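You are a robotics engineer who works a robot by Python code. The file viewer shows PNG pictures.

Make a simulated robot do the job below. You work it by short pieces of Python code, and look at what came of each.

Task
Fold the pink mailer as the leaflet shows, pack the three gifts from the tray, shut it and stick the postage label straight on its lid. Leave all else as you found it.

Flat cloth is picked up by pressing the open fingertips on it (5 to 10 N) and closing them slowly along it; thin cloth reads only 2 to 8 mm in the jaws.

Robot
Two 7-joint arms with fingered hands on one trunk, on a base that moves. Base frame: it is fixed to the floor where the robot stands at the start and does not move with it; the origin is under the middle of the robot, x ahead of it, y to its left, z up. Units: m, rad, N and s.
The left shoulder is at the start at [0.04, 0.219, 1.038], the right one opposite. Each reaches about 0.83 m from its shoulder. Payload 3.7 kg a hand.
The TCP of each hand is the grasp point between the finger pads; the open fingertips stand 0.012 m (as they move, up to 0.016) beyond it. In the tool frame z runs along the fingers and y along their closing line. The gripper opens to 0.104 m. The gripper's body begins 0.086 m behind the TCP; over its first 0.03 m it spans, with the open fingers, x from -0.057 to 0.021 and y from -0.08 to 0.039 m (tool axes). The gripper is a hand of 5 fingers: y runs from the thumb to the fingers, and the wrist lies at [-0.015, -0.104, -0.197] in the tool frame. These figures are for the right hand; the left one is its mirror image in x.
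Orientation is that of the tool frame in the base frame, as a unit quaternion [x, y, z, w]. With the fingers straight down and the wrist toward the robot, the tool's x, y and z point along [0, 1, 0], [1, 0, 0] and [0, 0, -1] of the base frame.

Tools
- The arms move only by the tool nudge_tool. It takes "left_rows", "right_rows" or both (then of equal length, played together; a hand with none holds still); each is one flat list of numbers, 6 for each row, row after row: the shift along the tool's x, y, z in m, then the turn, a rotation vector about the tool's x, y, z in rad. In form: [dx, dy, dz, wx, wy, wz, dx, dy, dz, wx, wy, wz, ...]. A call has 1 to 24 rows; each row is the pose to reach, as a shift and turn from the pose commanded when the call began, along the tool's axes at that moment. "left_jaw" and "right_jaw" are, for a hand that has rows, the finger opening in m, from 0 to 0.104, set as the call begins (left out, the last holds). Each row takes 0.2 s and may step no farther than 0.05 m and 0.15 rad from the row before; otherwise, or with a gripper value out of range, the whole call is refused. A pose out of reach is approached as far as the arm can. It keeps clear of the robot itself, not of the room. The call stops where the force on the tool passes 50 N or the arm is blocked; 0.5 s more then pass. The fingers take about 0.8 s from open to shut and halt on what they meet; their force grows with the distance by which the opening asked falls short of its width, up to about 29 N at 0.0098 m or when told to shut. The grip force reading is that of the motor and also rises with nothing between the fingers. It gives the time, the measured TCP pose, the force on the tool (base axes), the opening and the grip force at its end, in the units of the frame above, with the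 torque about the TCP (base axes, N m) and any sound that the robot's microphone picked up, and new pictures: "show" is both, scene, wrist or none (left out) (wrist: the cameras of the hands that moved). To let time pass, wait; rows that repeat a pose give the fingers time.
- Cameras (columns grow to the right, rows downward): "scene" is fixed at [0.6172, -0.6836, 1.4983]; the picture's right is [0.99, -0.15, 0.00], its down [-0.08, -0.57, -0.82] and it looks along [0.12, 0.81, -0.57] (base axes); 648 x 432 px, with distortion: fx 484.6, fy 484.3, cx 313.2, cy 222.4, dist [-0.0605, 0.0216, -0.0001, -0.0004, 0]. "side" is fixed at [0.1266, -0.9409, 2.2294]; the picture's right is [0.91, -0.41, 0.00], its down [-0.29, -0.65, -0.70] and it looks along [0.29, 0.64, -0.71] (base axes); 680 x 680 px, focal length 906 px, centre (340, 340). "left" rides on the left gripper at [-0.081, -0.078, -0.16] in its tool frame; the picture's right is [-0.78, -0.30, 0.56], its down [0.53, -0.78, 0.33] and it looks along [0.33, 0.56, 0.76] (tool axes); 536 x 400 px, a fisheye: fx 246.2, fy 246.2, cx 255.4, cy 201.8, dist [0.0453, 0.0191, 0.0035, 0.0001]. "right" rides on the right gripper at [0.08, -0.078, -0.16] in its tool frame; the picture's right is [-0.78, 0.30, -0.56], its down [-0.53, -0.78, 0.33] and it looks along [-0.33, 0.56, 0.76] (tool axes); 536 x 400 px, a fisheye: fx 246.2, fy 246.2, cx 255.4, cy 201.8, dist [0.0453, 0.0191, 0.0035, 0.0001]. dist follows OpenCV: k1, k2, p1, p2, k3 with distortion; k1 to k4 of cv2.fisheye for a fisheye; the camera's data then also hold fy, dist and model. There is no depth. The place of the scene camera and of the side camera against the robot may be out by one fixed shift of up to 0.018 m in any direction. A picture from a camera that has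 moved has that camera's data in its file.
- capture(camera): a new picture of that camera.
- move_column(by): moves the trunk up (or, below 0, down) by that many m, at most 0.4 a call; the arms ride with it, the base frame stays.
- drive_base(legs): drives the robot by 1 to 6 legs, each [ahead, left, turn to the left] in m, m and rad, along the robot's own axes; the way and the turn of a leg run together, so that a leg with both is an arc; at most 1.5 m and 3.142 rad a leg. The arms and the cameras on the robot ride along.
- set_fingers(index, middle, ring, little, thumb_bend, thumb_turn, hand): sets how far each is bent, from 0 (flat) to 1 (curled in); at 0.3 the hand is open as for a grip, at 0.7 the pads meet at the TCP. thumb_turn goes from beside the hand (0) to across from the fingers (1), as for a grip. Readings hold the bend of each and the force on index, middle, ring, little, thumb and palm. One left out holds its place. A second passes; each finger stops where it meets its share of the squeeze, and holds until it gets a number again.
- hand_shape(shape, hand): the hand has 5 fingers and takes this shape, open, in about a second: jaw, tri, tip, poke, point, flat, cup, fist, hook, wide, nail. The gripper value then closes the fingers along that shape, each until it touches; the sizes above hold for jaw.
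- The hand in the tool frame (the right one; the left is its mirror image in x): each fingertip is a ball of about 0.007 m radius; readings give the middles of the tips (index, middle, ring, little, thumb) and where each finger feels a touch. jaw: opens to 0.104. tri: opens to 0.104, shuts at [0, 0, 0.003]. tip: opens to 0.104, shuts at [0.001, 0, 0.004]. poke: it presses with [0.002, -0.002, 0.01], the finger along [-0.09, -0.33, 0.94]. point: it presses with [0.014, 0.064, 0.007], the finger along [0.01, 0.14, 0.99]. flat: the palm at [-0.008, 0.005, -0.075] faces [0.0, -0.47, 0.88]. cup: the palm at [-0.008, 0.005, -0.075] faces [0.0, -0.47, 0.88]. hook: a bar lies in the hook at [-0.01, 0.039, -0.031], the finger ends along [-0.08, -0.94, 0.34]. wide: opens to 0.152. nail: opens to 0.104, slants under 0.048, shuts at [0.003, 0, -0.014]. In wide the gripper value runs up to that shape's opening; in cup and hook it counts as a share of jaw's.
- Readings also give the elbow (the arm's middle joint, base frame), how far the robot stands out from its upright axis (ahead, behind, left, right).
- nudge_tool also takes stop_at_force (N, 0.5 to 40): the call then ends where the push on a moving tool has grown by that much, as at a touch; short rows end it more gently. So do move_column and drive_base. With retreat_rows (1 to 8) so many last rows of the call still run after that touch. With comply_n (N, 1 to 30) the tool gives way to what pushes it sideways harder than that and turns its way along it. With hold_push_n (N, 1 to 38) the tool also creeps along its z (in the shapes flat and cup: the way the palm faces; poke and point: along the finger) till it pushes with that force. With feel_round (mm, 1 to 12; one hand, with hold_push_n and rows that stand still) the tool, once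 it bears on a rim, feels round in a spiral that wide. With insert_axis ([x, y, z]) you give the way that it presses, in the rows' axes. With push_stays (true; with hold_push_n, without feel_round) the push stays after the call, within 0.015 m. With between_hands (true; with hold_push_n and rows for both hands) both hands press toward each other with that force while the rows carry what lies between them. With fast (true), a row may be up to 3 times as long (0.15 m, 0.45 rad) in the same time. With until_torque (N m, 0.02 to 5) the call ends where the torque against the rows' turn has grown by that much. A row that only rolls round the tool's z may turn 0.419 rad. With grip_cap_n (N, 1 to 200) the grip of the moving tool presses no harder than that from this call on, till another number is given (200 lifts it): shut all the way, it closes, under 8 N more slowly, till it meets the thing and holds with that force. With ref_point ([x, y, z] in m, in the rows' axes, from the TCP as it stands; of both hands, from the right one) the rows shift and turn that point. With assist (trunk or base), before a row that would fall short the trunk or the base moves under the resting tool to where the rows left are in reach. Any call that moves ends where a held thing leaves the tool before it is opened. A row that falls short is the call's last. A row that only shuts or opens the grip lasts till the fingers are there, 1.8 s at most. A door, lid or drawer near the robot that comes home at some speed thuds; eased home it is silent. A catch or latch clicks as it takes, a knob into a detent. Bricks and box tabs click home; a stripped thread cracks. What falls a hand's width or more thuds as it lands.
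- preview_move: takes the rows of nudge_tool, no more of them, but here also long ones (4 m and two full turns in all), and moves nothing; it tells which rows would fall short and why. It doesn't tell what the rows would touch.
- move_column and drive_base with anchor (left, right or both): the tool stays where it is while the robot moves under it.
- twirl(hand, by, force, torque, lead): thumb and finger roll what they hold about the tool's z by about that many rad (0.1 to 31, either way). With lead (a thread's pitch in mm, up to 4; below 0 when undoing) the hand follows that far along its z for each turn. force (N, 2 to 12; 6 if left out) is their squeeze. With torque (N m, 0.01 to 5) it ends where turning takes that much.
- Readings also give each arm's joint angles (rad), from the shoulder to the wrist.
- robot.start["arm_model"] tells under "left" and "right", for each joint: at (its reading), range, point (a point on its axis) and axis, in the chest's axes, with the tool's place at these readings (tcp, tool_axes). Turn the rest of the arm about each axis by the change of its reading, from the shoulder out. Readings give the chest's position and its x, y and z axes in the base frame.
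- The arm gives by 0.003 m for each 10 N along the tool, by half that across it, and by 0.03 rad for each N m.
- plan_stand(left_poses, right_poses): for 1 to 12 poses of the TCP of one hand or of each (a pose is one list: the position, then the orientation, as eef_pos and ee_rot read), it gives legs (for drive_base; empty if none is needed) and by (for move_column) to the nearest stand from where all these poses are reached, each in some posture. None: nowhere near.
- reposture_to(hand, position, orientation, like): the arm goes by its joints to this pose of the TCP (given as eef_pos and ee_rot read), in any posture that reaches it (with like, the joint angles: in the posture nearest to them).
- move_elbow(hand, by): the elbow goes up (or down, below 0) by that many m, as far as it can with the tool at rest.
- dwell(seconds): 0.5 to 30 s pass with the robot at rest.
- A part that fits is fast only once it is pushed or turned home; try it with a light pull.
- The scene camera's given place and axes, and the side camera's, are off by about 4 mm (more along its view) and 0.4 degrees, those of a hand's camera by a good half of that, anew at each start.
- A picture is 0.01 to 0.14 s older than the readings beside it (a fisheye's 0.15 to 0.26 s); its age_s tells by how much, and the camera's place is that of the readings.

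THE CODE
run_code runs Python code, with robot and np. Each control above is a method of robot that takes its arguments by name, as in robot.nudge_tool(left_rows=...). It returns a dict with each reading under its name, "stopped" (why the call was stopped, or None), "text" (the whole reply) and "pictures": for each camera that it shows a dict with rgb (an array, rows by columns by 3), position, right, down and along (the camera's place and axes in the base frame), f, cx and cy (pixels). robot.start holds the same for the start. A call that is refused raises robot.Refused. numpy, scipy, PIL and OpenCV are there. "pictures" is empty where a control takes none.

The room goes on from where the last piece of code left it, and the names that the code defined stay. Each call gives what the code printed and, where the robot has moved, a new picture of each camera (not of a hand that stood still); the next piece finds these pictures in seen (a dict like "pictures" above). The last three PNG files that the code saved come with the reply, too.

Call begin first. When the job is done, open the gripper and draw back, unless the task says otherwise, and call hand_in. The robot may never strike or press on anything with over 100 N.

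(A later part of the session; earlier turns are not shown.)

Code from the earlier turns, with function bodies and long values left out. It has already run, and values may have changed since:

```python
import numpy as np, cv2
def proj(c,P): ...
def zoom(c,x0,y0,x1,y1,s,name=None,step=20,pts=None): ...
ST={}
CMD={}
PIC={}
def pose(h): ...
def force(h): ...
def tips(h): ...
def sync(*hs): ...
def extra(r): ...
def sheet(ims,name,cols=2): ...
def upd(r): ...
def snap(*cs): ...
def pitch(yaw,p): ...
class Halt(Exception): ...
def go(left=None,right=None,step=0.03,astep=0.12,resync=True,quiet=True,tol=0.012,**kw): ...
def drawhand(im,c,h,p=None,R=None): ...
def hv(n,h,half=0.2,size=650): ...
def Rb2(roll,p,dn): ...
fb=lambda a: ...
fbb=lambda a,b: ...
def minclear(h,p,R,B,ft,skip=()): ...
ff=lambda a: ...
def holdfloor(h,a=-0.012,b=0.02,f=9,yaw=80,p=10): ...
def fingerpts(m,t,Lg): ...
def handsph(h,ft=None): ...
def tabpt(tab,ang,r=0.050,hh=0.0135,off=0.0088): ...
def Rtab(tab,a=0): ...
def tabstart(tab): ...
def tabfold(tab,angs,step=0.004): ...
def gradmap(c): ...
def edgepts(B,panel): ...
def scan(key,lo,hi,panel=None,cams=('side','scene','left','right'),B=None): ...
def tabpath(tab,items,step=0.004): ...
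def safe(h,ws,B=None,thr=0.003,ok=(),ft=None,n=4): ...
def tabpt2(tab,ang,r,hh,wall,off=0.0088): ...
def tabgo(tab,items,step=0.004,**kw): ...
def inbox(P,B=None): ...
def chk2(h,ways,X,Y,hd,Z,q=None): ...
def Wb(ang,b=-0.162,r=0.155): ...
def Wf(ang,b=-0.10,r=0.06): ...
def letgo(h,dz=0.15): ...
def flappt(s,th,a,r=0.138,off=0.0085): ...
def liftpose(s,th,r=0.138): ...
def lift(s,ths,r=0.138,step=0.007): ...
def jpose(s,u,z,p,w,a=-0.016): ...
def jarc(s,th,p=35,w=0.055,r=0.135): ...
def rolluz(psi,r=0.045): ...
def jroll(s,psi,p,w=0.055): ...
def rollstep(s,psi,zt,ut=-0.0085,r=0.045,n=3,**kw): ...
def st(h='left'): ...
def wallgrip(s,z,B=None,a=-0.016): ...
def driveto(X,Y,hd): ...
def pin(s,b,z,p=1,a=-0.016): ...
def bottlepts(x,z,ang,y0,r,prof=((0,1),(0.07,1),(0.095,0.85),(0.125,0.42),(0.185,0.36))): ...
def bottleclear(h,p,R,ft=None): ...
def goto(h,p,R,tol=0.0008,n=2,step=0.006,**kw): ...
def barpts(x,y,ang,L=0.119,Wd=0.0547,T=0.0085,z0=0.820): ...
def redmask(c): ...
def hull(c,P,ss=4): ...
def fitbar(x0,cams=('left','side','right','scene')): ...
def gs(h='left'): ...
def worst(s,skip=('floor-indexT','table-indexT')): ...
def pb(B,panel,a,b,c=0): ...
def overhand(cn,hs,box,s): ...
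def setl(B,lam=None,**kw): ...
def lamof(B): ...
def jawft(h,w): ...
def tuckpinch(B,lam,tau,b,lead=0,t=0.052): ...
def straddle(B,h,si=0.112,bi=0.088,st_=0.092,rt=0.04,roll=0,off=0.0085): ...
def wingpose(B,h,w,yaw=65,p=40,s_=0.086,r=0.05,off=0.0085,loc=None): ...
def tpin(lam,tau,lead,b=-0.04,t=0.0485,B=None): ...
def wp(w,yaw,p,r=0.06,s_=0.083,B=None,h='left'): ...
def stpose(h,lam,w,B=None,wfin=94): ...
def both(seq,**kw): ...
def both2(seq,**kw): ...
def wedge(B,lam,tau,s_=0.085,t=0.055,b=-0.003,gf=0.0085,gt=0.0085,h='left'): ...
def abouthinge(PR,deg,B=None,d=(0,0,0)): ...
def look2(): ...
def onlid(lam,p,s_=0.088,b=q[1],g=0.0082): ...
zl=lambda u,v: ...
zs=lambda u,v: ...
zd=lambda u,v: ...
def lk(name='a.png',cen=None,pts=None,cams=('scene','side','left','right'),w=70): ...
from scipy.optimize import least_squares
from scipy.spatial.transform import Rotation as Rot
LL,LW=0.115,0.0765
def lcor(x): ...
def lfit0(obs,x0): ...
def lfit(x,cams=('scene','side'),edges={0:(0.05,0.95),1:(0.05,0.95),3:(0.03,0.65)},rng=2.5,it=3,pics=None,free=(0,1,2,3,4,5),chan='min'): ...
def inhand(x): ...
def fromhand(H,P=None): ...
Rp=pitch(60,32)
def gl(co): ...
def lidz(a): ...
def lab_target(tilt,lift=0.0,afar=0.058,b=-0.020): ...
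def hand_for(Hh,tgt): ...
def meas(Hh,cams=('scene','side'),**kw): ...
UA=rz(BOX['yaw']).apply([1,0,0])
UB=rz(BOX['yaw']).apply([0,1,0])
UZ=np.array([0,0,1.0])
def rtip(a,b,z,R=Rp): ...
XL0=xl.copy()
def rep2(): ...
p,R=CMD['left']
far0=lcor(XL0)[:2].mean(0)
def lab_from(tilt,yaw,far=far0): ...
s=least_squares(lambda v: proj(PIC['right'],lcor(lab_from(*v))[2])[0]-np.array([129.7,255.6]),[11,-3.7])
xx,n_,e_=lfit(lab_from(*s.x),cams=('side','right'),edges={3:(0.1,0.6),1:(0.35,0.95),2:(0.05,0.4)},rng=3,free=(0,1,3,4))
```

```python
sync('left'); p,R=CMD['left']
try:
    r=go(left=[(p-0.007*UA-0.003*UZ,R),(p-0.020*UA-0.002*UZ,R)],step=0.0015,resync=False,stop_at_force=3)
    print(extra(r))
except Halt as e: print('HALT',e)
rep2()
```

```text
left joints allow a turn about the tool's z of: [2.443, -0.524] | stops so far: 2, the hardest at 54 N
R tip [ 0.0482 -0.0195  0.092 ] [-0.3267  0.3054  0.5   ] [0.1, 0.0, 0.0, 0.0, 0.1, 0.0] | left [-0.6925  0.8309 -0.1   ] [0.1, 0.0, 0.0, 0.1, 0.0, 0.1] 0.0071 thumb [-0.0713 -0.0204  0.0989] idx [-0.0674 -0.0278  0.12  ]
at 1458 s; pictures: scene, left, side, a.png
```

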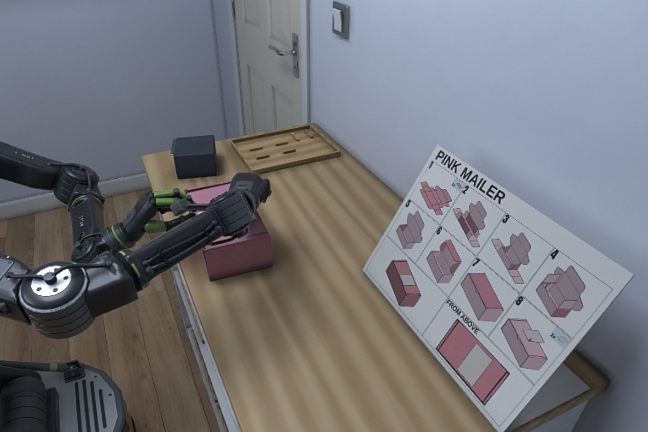

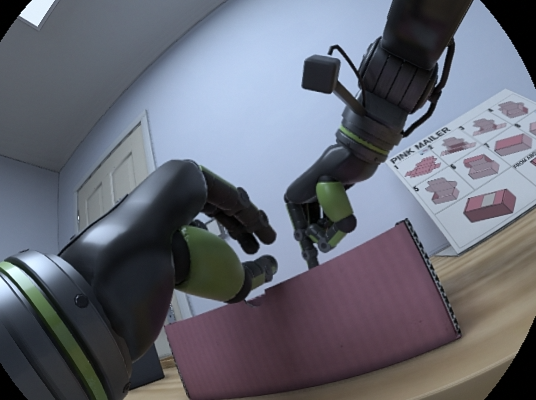

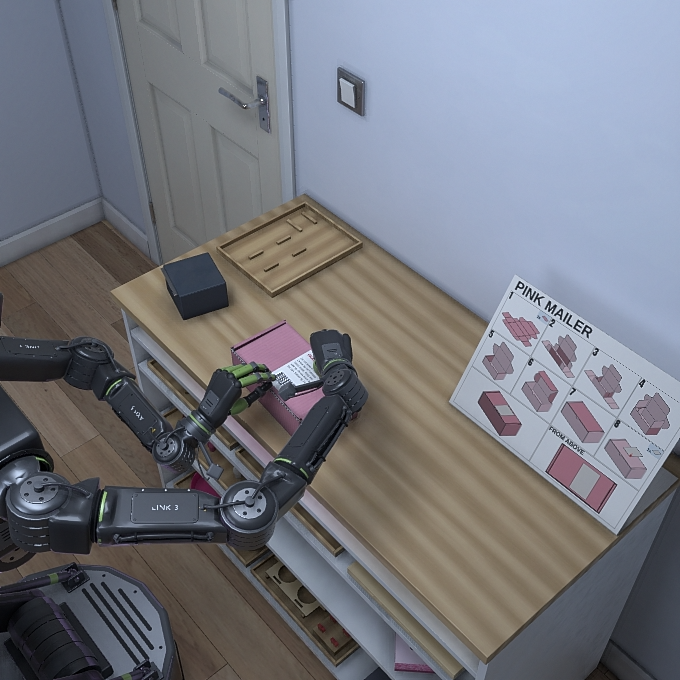

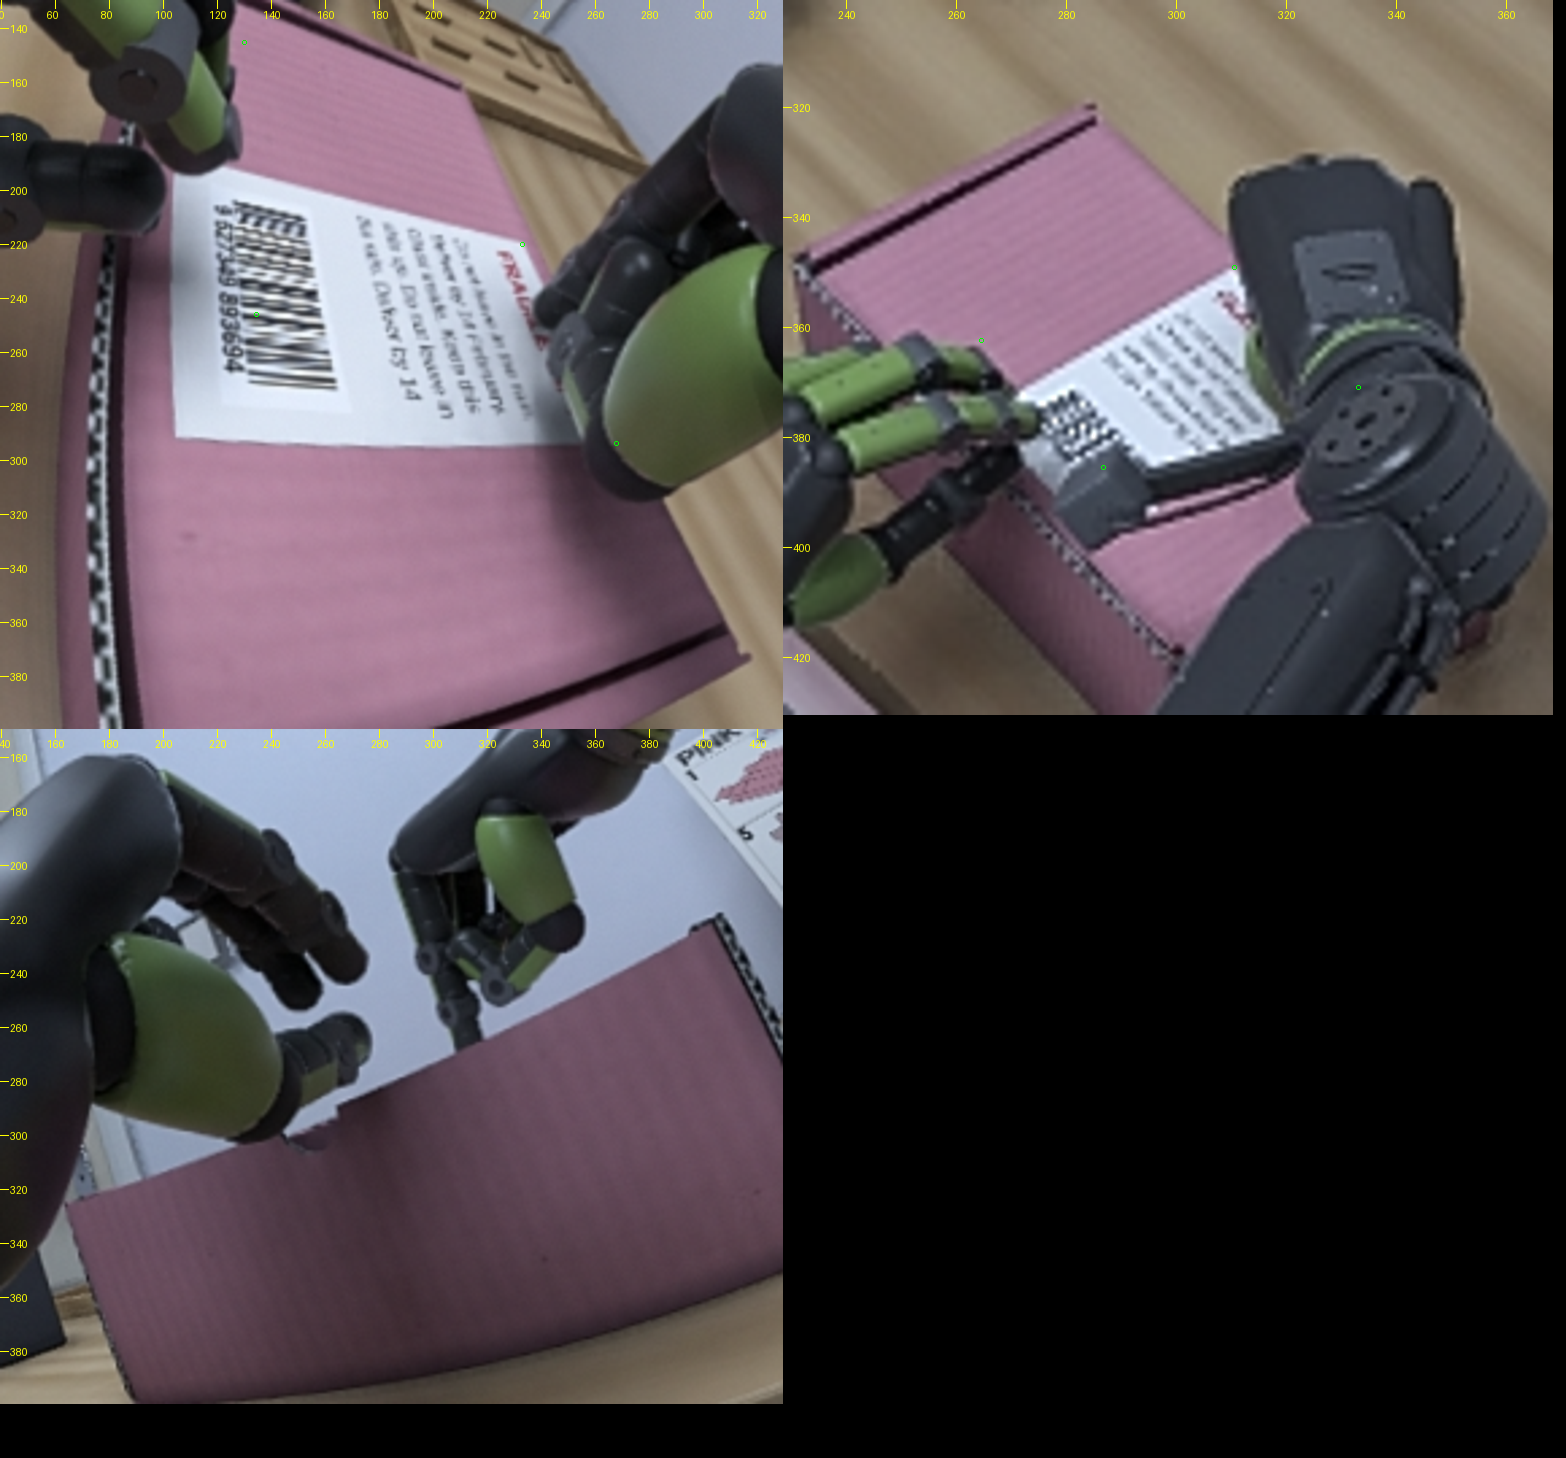

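```python
sync('left','right'); p,R=CMD['left']
go(left=[(p-0.04*UA+0.015*UZ,R),(p-0.08*UA+0.05*UZ+0.10*UB,R)],step=0.015,stop_at_force=None) if False else go(left=[(p-0.04*UA+0.015*UZ,R),(p-0.08*UA+0.05*UZ+0.10*UB,R)],step=0.015)
p,R=CMD['right']
go(right=[(p+0.02*UZ,R)],step=0.005)
go(right=[rtip(0.03,-0.16,0.965)],step=0.025)
snap()
xx,n_,e_=lfit(lab_from(0,-3.3),cams=('side','right'),edges={0:(0.05,0.95),3:(0.05,0.95),1:(0.05,0.95),2:(0.05,0.95)},rng=2.5); print(xx,n_,e_)
print(inbox(lcor(xx)))
lk(cen=xx[:3],pts=lcor(xx),cams=('side','right','scene'))
```

```text
[ 0.5996  0.0435  0.9041 -2.6842 -1.7104 -0.1037] 112 0.1295972373194888
[[ 0.0565  0.0186  0.0847]
 [ 0.0577 -0.0579  0.0849]
 [-0.0572 -0.0597  0.0814]
 [-0.0584  0.0168  0.0813]]
at 1463 s; pictures: scene, right, left, side, a.png
```

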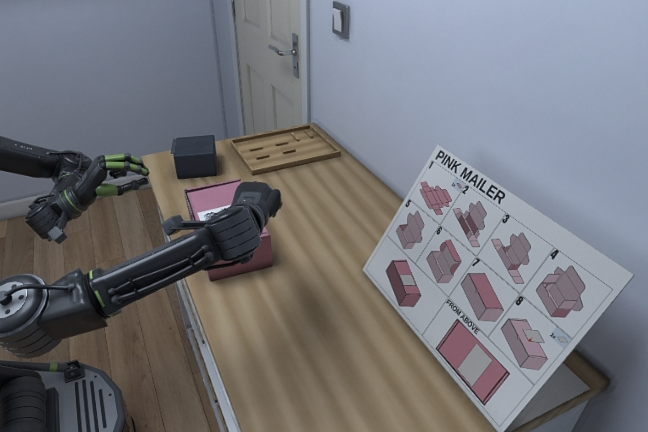

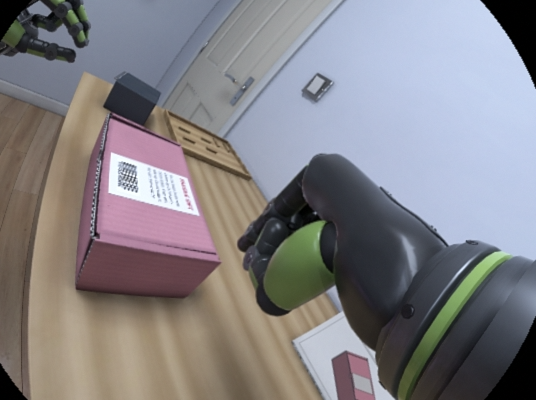

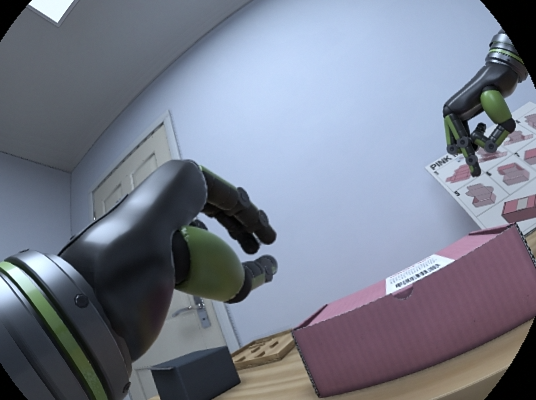

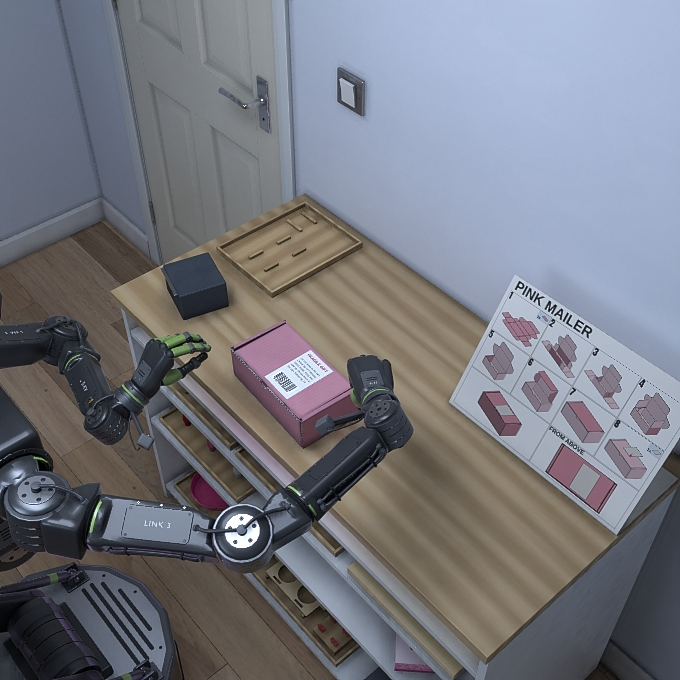

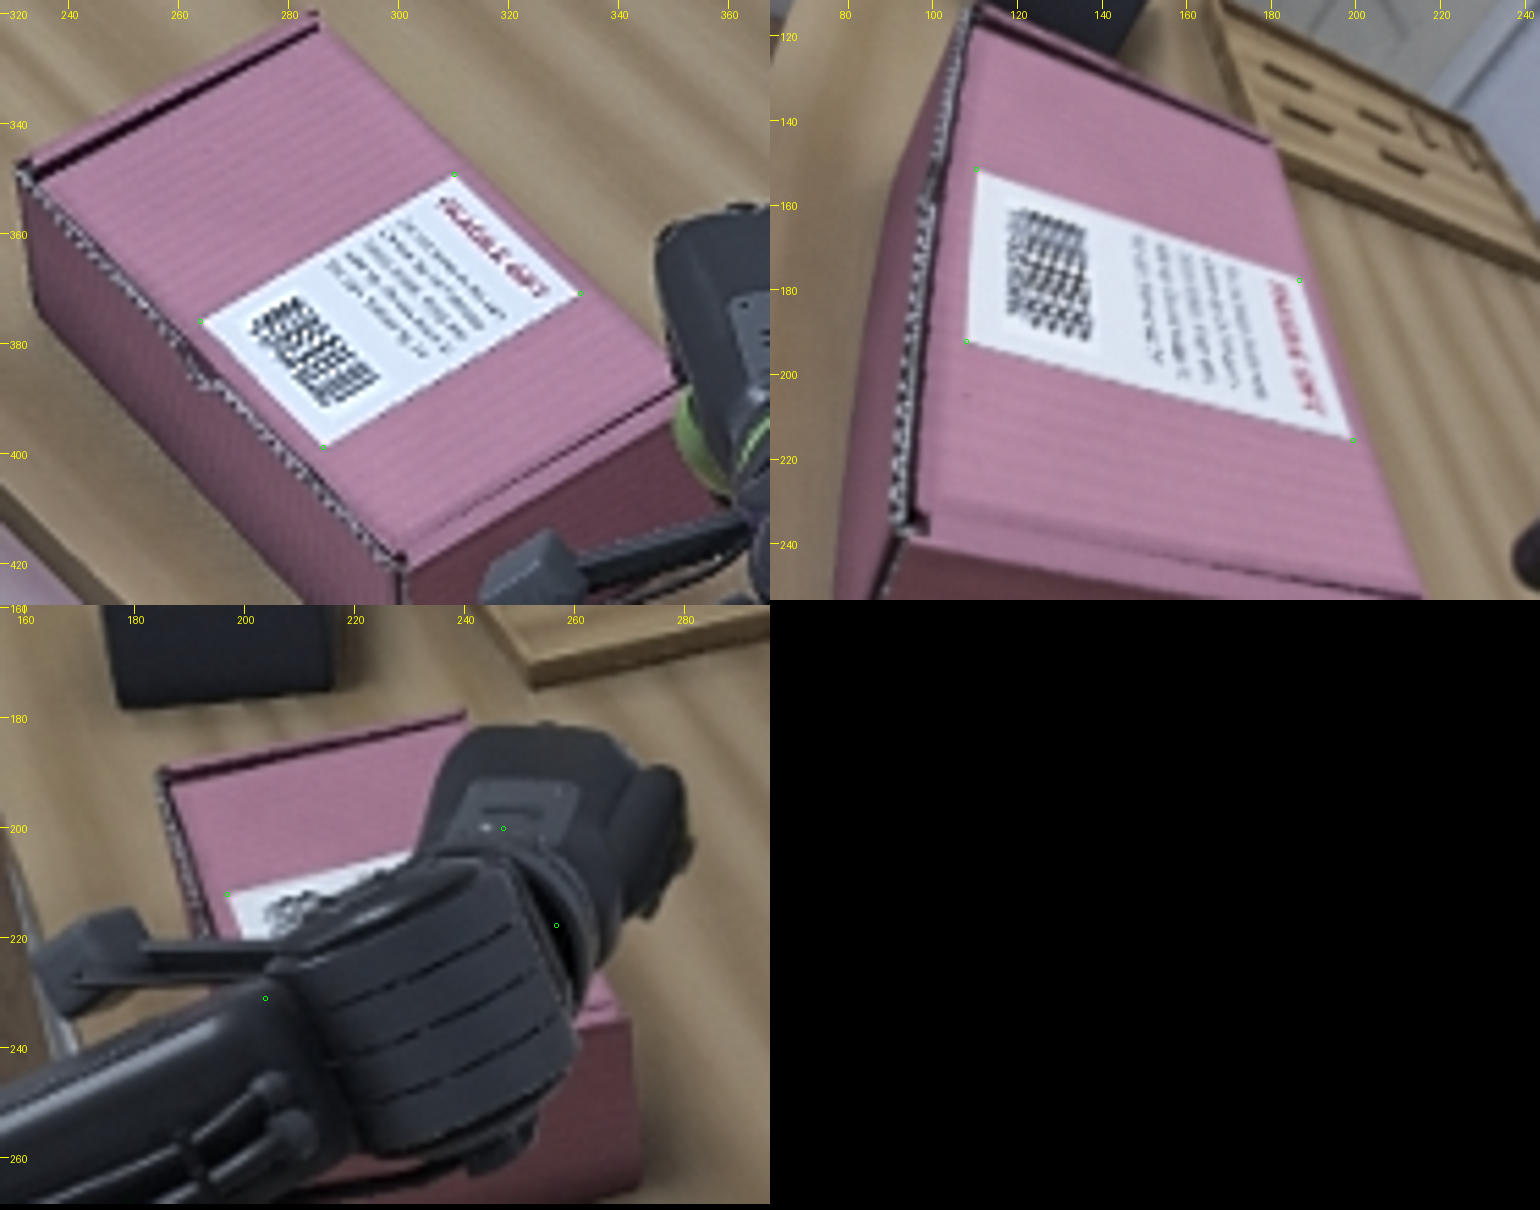

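```python
XL1=xx.copy()
sync('left'); p,R=CMD['left']
go(left=[(np.array([0.44,0.27,1.03]),pitch(0,70))],step=0.025)
def press(a,b,F=6.0,t=1.0):
    z=lidz(a)+0.001
    go(right=[rtip(a,b,z+0.018)],step=0.02)
    go(right=[rtip(a,b,z+0.005)],step=0.004,stop_at_force=3)
    r=go(right=[rtip(a,b,z-0.012)],step=0.002,stop_at_force=F*0.6)
    upd(robot.dwell(seconds=0.5)); f0=force('right')[2]
    for k in range(3):
        if force('right')[2]>F-1: break
        p,R=CMD['right']; go(right=[(p-min(0.003,(F-force('right')[2])*0.0007)*UZ,R)],step=0.001,resync=False,stop_at_force=F)
        upd(robot.dwell(seconds=0.5))
    r=upd(robot.dwell(seconds=t))
    print('press',a,b,'tip',inbox(tips('right'))[0],'F',force('right').round(1),ST['right_finger forces'][0],[l for l in r['text'].split('\n') if 'sound' in l.lower() or 'click' in l.lower()])
    p,R=pose('right')
    try: go(right=[(p+0.018*UZ,Rp)],step=0.005,resync=False)
    except Halt as e: print('HALT',e); go(right=[(p+0.018*UZ,Rp)],step=0.005)
go(right=[rtip(0.0,-0.05,0.955)],step=0.025)
press(0.0,-0.0205,7)
snap(); xx,n_,e_=lfit(XL1,cams=('side','right'),edges={3:(0.05,0.95),1:(0.4,0.95),2:(0.05,0.95)},rng=2.5); print(xx,n_,e_)
zoom(PIC['right'],40,100,400,400,3.5,name='a.png',pts=lcor(XL1));
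```

```text
NOTE: stopped in row 5 (right hand): the force on the tool changed by as much as was asked; the commanded pose now lies on the row's line, as far along as the tool got
press 0.0 -0.0205 tip [ 0.0009 -0.0196  0.0872] F [-1.  -1.5  7.2] 6.8 []
[ 0.6013  0.0433  0.9031 -2.2704 -1.2058  0.7382] 67 0.5445977284202475
at 1476 s; pictures: scene, right, left, side, a.png
```

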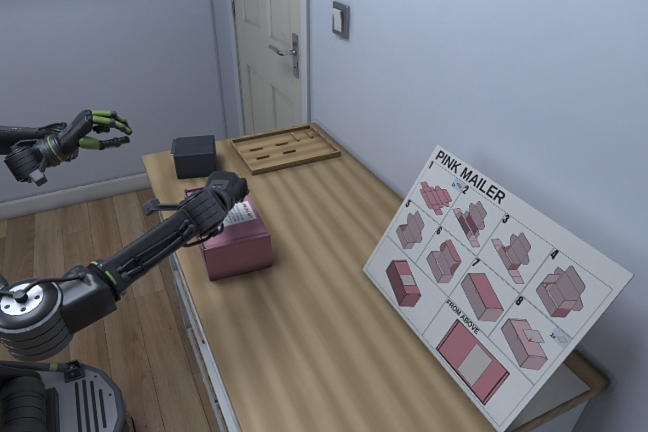

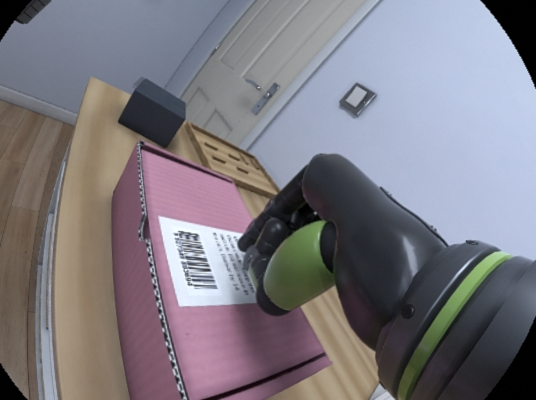

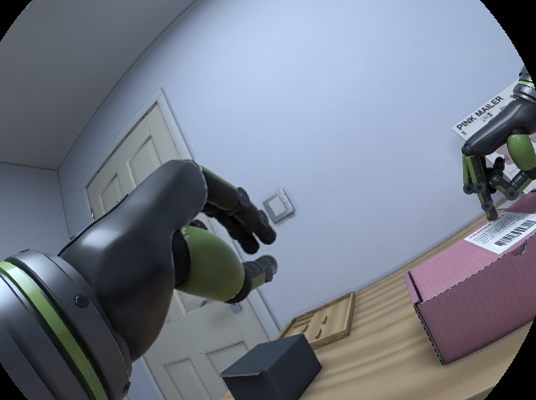

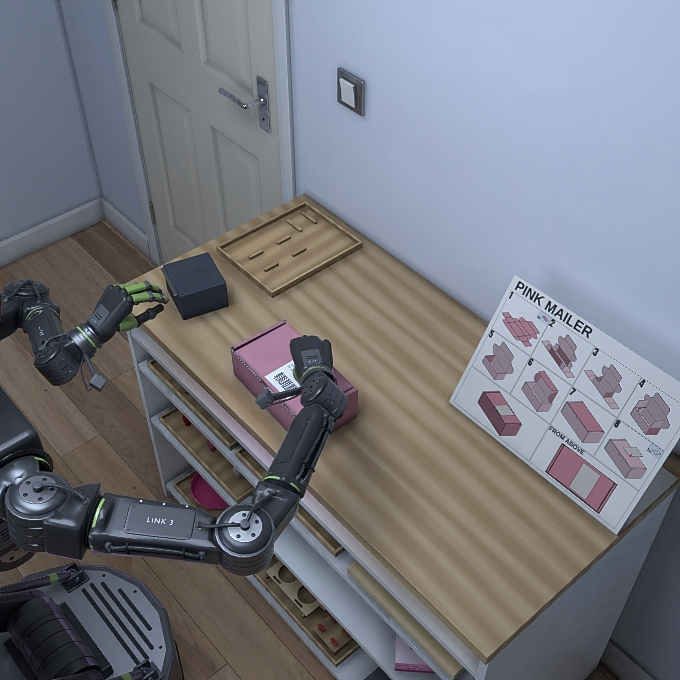

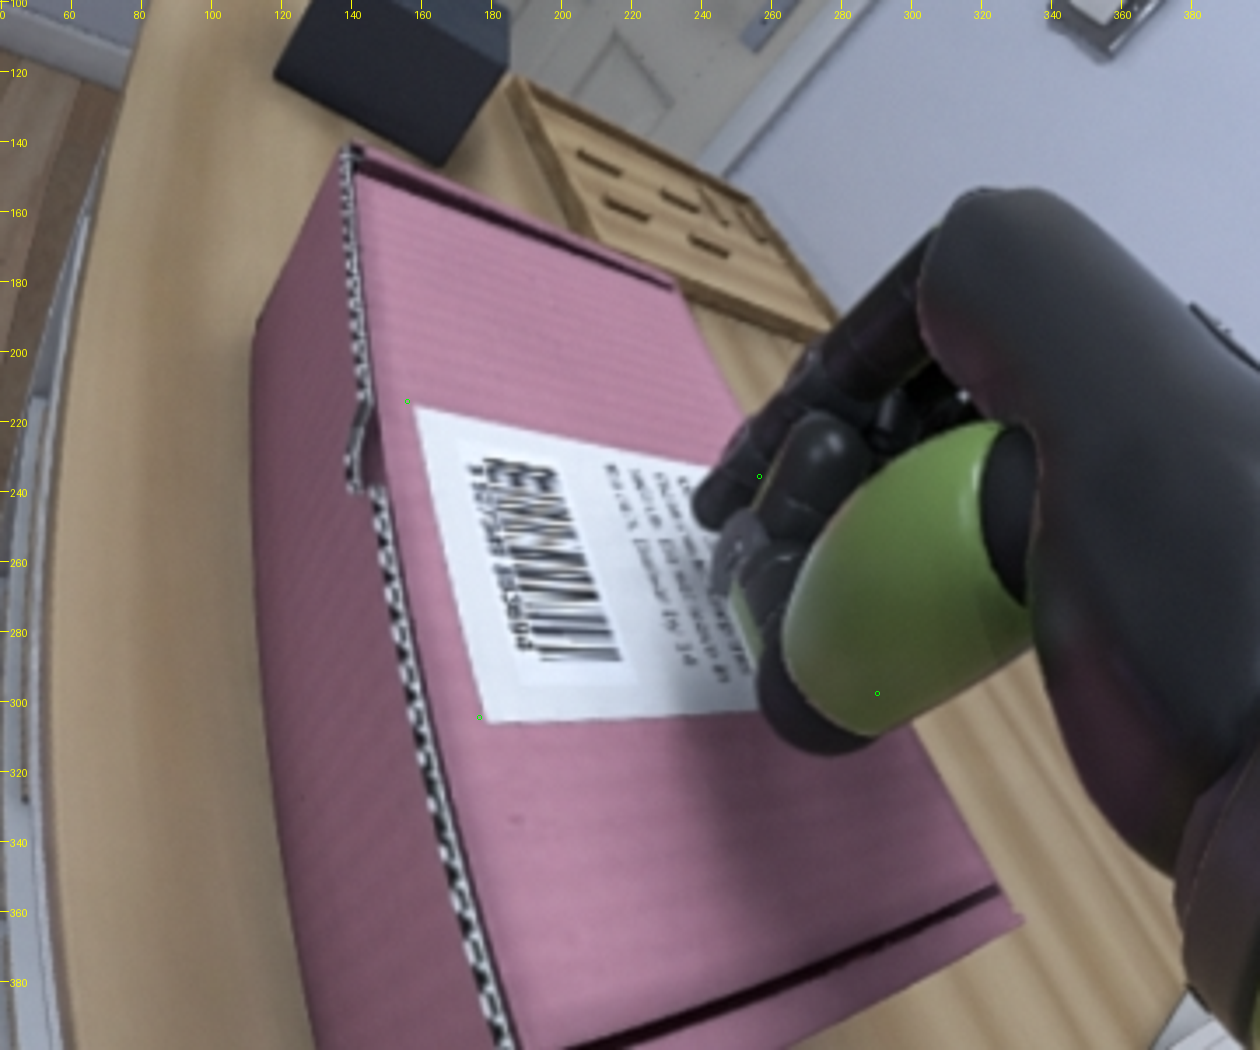

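```python
for a_,b_ in [(0.044,0.004),(0.044,-0.0205),(0.044,-0.045),(0.0,-0.046),(-0.044,-0.046),(-0.044,-0.0205),(-0.044,0.004),(0.0,0.004)]:
    press(a_,b_,6,t=0.6)
go(right=[rtip(0.03,-0.16,0.965)],step=0.025)
snap(); xx,n_,e_=lfit(XL1,cams=('side','right'),edges={0:(0.05,0.95),3:(0.05,0.95),1:(0.05,0.95),2:(0.05,0.95)},rng=2.5); print(xx,n_,e_); print(XL1)
lk(cen=xx[:3],pts=lcor(XL1),cams=('side','right'))
```

```text
NOTE: stopped in row 5 (right hand): the force on the tool changed by as much as was asked; the commanded pose now lies on the row's line, as far along as the tool got
press 0.044 0.004 tip [0.0436 0.0062 0.0888] F [0.2 0.7 5. ] 5.0 []
NOTE: stopped in row 5 (right hand): the force on the tool changed by as much as was asked; the commanded pose now lies on the row's line, as far along as the tool got
press 0.044 -0.0205 tip [ 0.0443 -0.0177  0.0894] F [-0.1  0.9  5.2] 5.2 []
NOTE: stopped in row 7 (right hand): the force on the tool changed by as much as was asked; the commanded pose now lies on the row's line, as far along as the tool got
press 0.044 -0.045 tip [ 0.0462 -0.0425  0.0878] F [1.  0.2 6.6] 6.5 []
NOTE: stopped in row 6 (right hand): the force on the tool changed by as much as was asked; the commanded pose now lies on the row's line, as far along as the tool got
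press 0.0 -0.046 tip [ 0.0025 -0.0438  0.0879] F [-2.3 -1.7  6.8] 6.3 []
NOTE: stopped in row 6 (right hand): the force on the tool changed by as much as was asked; the commanded pose now lies on the row's line, as far along as the tool got
press -0.044 -0.046 tip [-0.044  -0.044   0.0877] F [ 0.3 -0.4  3.9] 5.3 []
NOTE: stopped in row 6 (right hand): the force on the tool changed by as much as was asked; the commanded pose now lies on the row's line, as far along as the tool got
press -0.044 -0.0205 tip [-0.0447 -0.0201  0.0855] F [-1.  -1.2  7.1] 6.7 []
NOTE: stopped in row 5 (right hand): the force on the tool changed by as much as was asked; the commanded pose now lies on the row's line, as far along as the tool got
press -0.044 0.004 tip [-0.0446  0.0038  0.0865] F [1.4 0.4 6.6] 5.8 []
NOTE: stopped in row 6 (right hand): the force on the tool changed by as much as was asked; the commanded pose now lies on the row's line, as far along as the tool got
press 0.0 0.004 tip [0.0027 0.0051 0.0878] F [1.  1.9 7. ] 6.4 []
[ 0.6009  0.0452  0.9015 -2.7906 -2.0403 -0.1053] 112 0.11296224251257785
[ 0.5996  0.0435  0.9041 -2.6842 -1.7104 -0.1037]
at 1547 s; pictures: scene, right, side, a.png
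```

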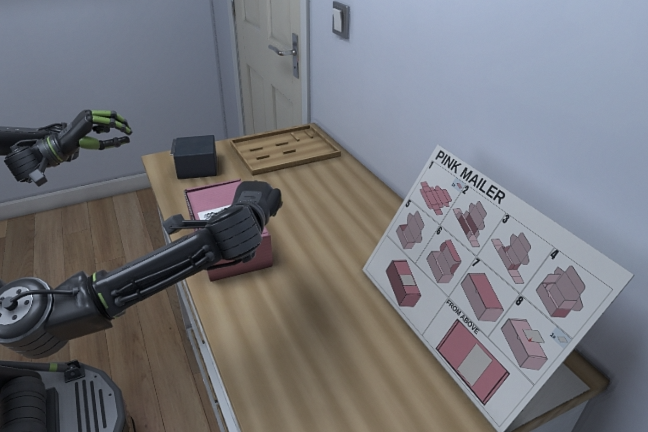

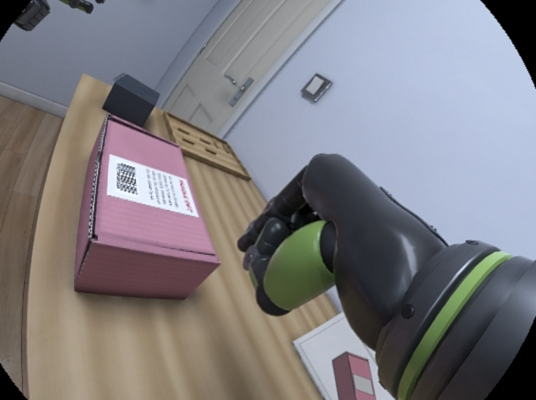

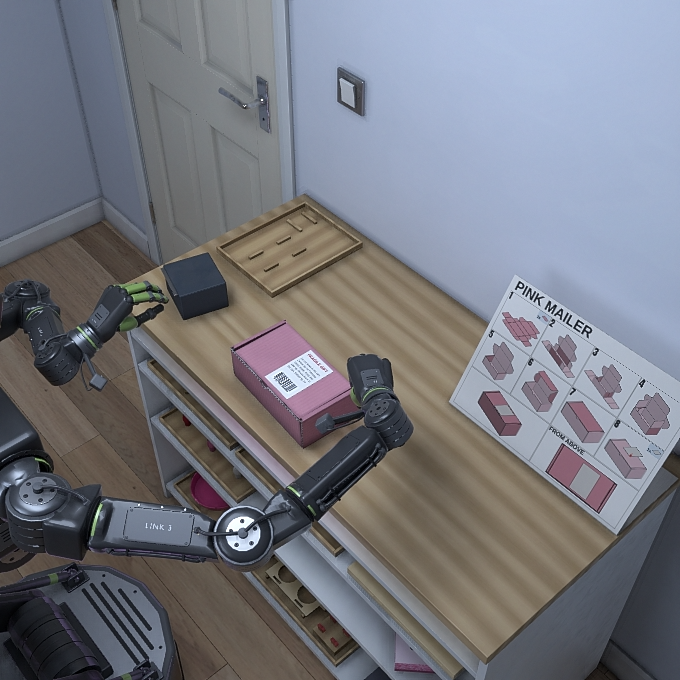

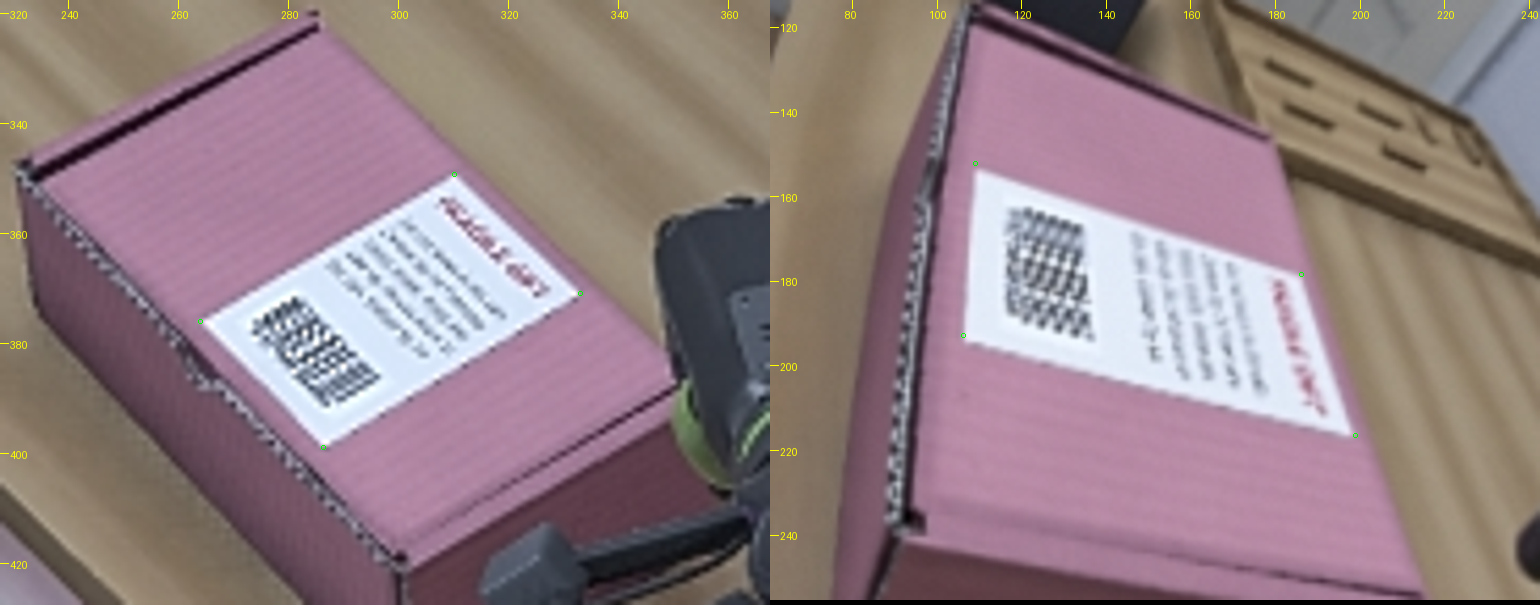

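```python
def avg(c,n=3):
    a_=[]
    for k in range(n): snap(c); a_.append(PIC[c]['rgb'].astype(float))
    d=dict(PIC[c]); d['rgb']=np.mean(a_,0).astype(np.uint8); return d
S_before=avg('side')
a_,b_=0.0,-0.024; z=lidz(a_)+0.001
go(right=[rtip(a_,b_-0.03,0.955),rtip(a_,b_,z+0.018)],step=0.02)
go(right=[rtip(a_,b_,z+0.005)],step=0.004,stop_at_force=3)
go(right=[rtip(a_,b_,z-0.008)],step=0.001,stop_at_force=1.8); upd(robot.dwell(seconds=0.5))
print(inbox(tips('right'))[0],force('right'))
if force('right')[2]<1.3:
    p,R=CMD['right']; go(right=[(p-0.0015*UZ,R)],step=0.001,resync=False); upd(robot.dwell(seconds=0.5)); print(inbox(tips('right'))[0],force('right'))
for k in range(3):
    p,R=CMD['right']
    try: go(right=[(p+0.003*UB,R)],step=0.001,resync=False,stop_at_force=4)
    except Halt as e: print('HALT',e)
    upd(robot.dwell(seconds=0.5)); print(inbox(tips('right'))[0],force('right'),ST['right_finger forces'][0])
p,R=pose('right')
go(right=[(p+0.018*UZ,Rp)],step=0.005,resync=False)
go(right=[rtip(0.03,-0.16,0.965)],step=0.025)
S_after=avg('side')
E4={0:(0.05,0.95),3:(0.05,0.95),1:(0.05,0.95),2:(0.05,0.95)}
for S in (S_before,S_after): print(lfit(XL1,cams=('side',),edges=E4,pics={'side':S},free=(0,1,3)))
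df=np.clip(128+3*(S_after['rgb'].astype(float)-S_before['rgb']),0,255).astype(np.uint8)
sheet([zoom(S_before,220,310,360,450,5.5),zoom(S_after,220,310,360,450,5.5),zoom(df,220,310,360,450,5.5)],'a.png')
```

```text
NOTE: stopped in row 10 (right hand): the force on the tool changed by as much as was asked; the commanded pose now lies on the row's line, as far along as the tool got
[ 0.0004 -0.0213  0.0895] [-0.316  -0.0107  1.3   ]
[ 0.0001 -0.0197  0.0898] [-0.3622 -0.5185  0.1   ] 0.6
[-0.0009 -0.0174  0.0891] [-0.0391  0.2202  0.6   ] 0.4
[ 0.0004 -0.0136  0.0886] [ 0.2947  0.6428 -0.1   ] 0.6
(array([ 0.5996,  0.0433,  0.9041, -2.667 , -1.7104, -0.1037]), 56, 0.10042886183462771)
(array([ 0.5997,  0.0433,  0.9041, -2.6772, -1.7104, -0.1037]), 56, 0.10271255505387811)
at 1561 s; pictures: scene, side, a.png
```

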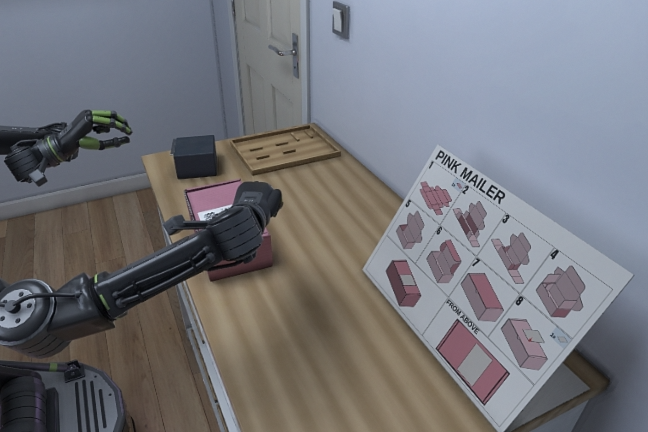

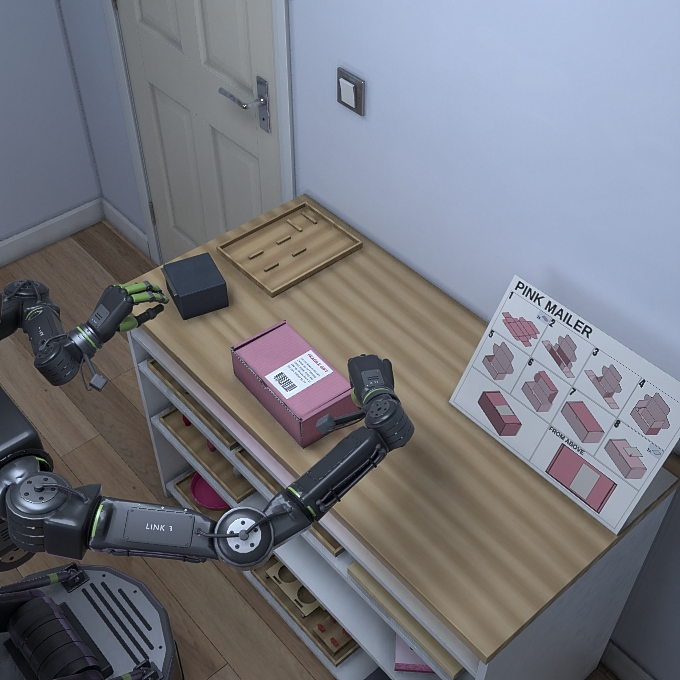

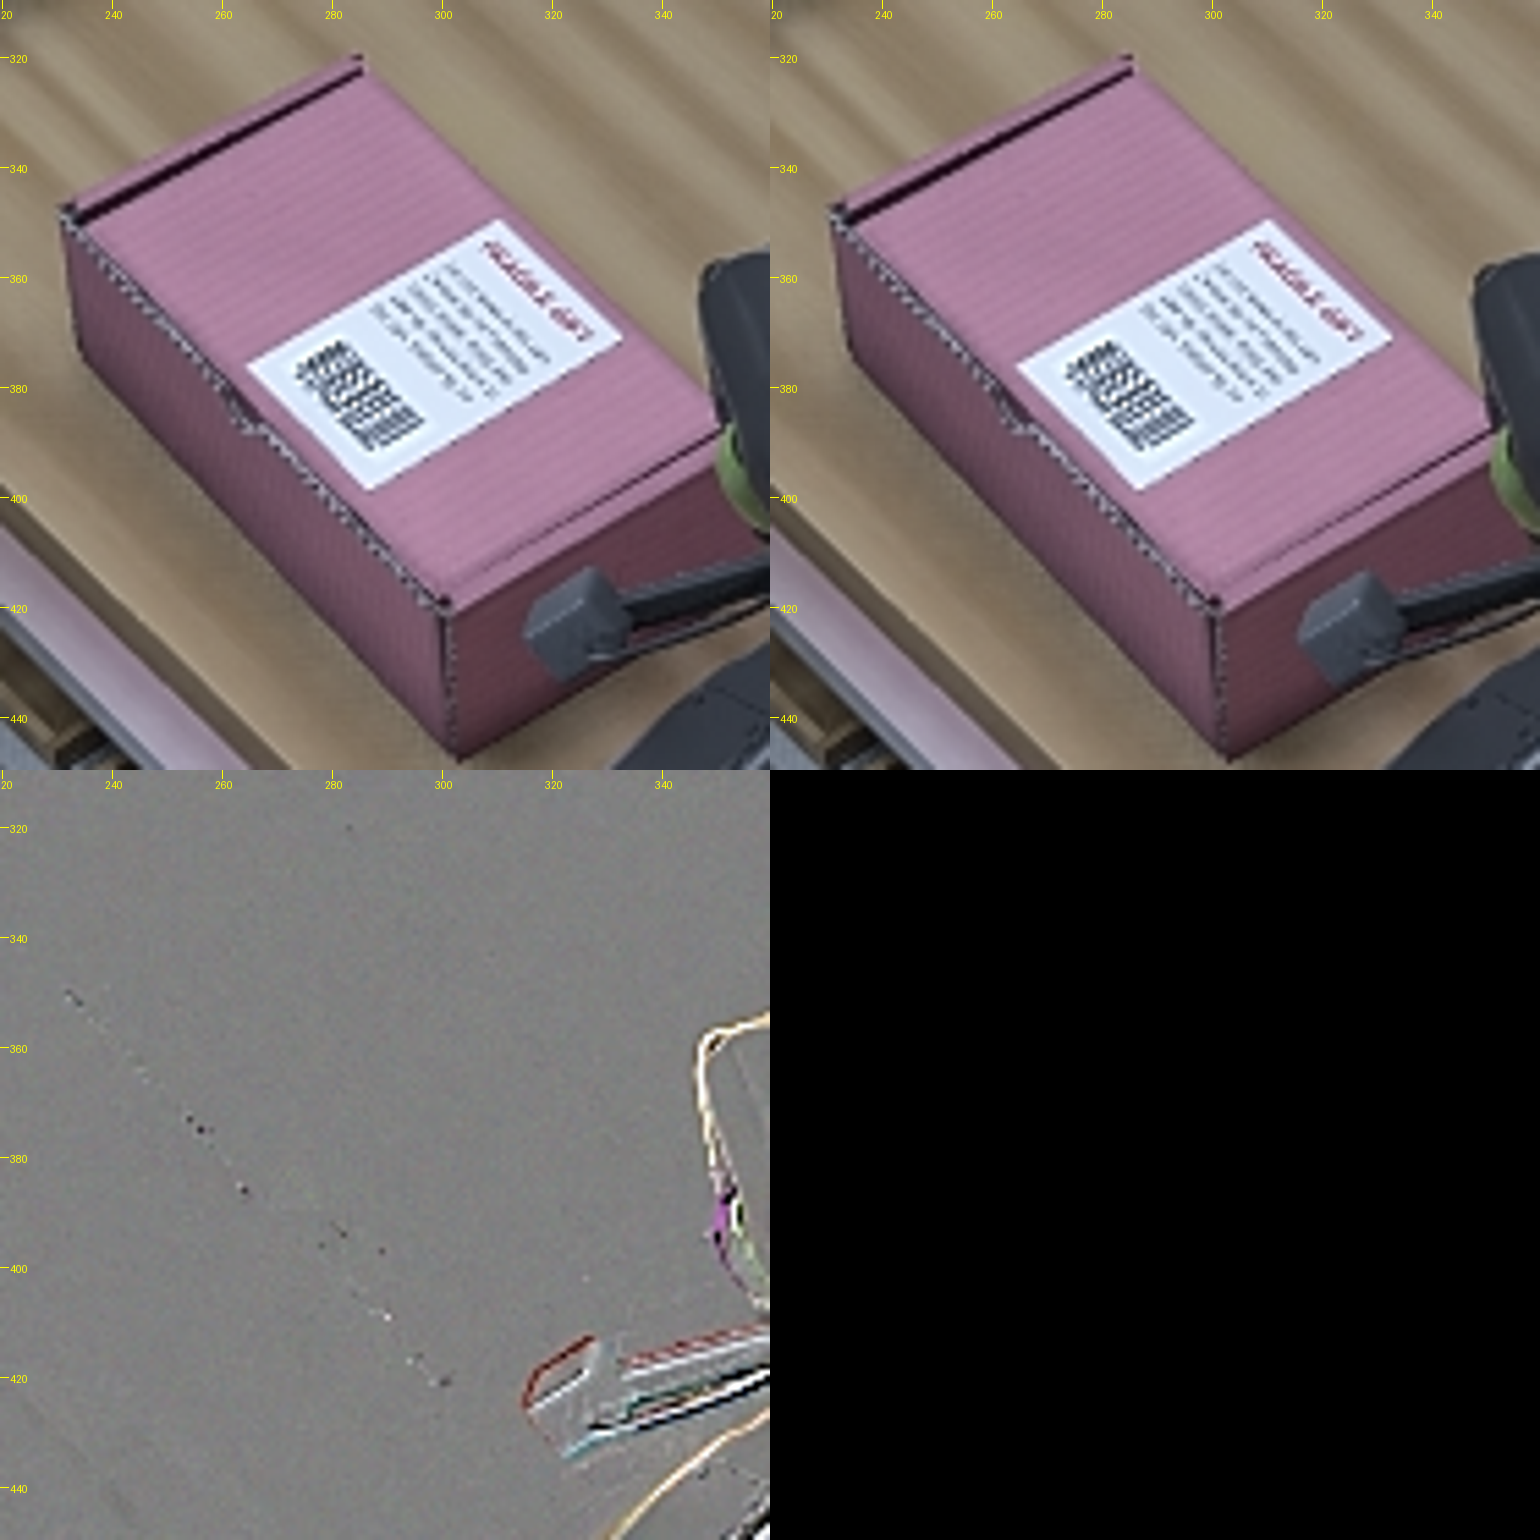

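```python
a_,b_=0.0,-0.028
go(right=[rtip(a_,b_-0.03,0.955),rtip(a_,b_,z+0.018)],step=0.02)
go(right=[rtip(a_,b_,z+0.005)],step=0.004,stop_at_force=3)
go(right=[rtip(a_,b_,z-0.008)],step=0.001,stop_at_force=1.8)
p,R=CMD['right']; go(right=[(p-0.002*UZ,R)],step=0.001,resync=False); upd(robot.dwell(seconds=0.5)); print(inbox(tips('right'))[0],force('right'))
for k in range(3):
    p,R=CMD['right']; dz=np.clip((2.5-ST['right_finger forces'][0])*0.0006,-0.001,0.0015)
    try: go(right=[(p+0.004*UB-dz*UZ,R)],step=0.001,resync=False,stop_at_force=4)
    except Halt as e: print('HALT',e)
    upd(robot.dwell(seconds=0.5)); print(inbox(tips('right'))[0],force('right'),ST['right_finger forces'][0])
p,R=pose('right')
go(right=[(p+0.018*UZ,Rp)],step=0.005,resync=False)
go(right=[rtip(0.03,-0.16,0.965)],step=0.025)
S_after=avg('side')
for S in (S_before,S_after): print(lfit(XL1,cams=('side',),edges=E4,pics={'side':S},free=(0,1,3)))
df=np.clip(128+3*(S_after['rgb'].astype(float)-S_before['rgb']),0,255).astype(np.uint8)
sheet([zoom(S_after,220,310,360,450,5.5),zoom(df,220,310,360,450,5.5)],'a.png')
```

```text
NOTE: stopped in row 9 (right hand): the force on the tool changed by as much as was asked; the commanded pose now lies on the row's line, as far along as the tool got
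[ 0.0003 -0.0275  0.0891] [-0.0391  0.2202  2.5   ]
[-0.0006 -0.0269  0.0873] [ 0.7209 -0.735   3.6   ] 3.1
[-0.0021 -0.0194  0.0881] [-0.2449 -1.179   2.7   ] 2.9
[ 0.0001 -0.0162  0.0884] [-0.3017 -1.3707  2.8   ] 2.8
(array([ 0.5996,  0.0433,  0.9041, -2.667 , -1.7104, -0.1037]), 56, 0.10042886183462771)
(array([ 0.5997,  0.0433,  0.9041, -2.6686, -1.7104, -0.1037]), 56, 0.100632829253039)
at 1577 s; pictures: scene, side, a.png
```

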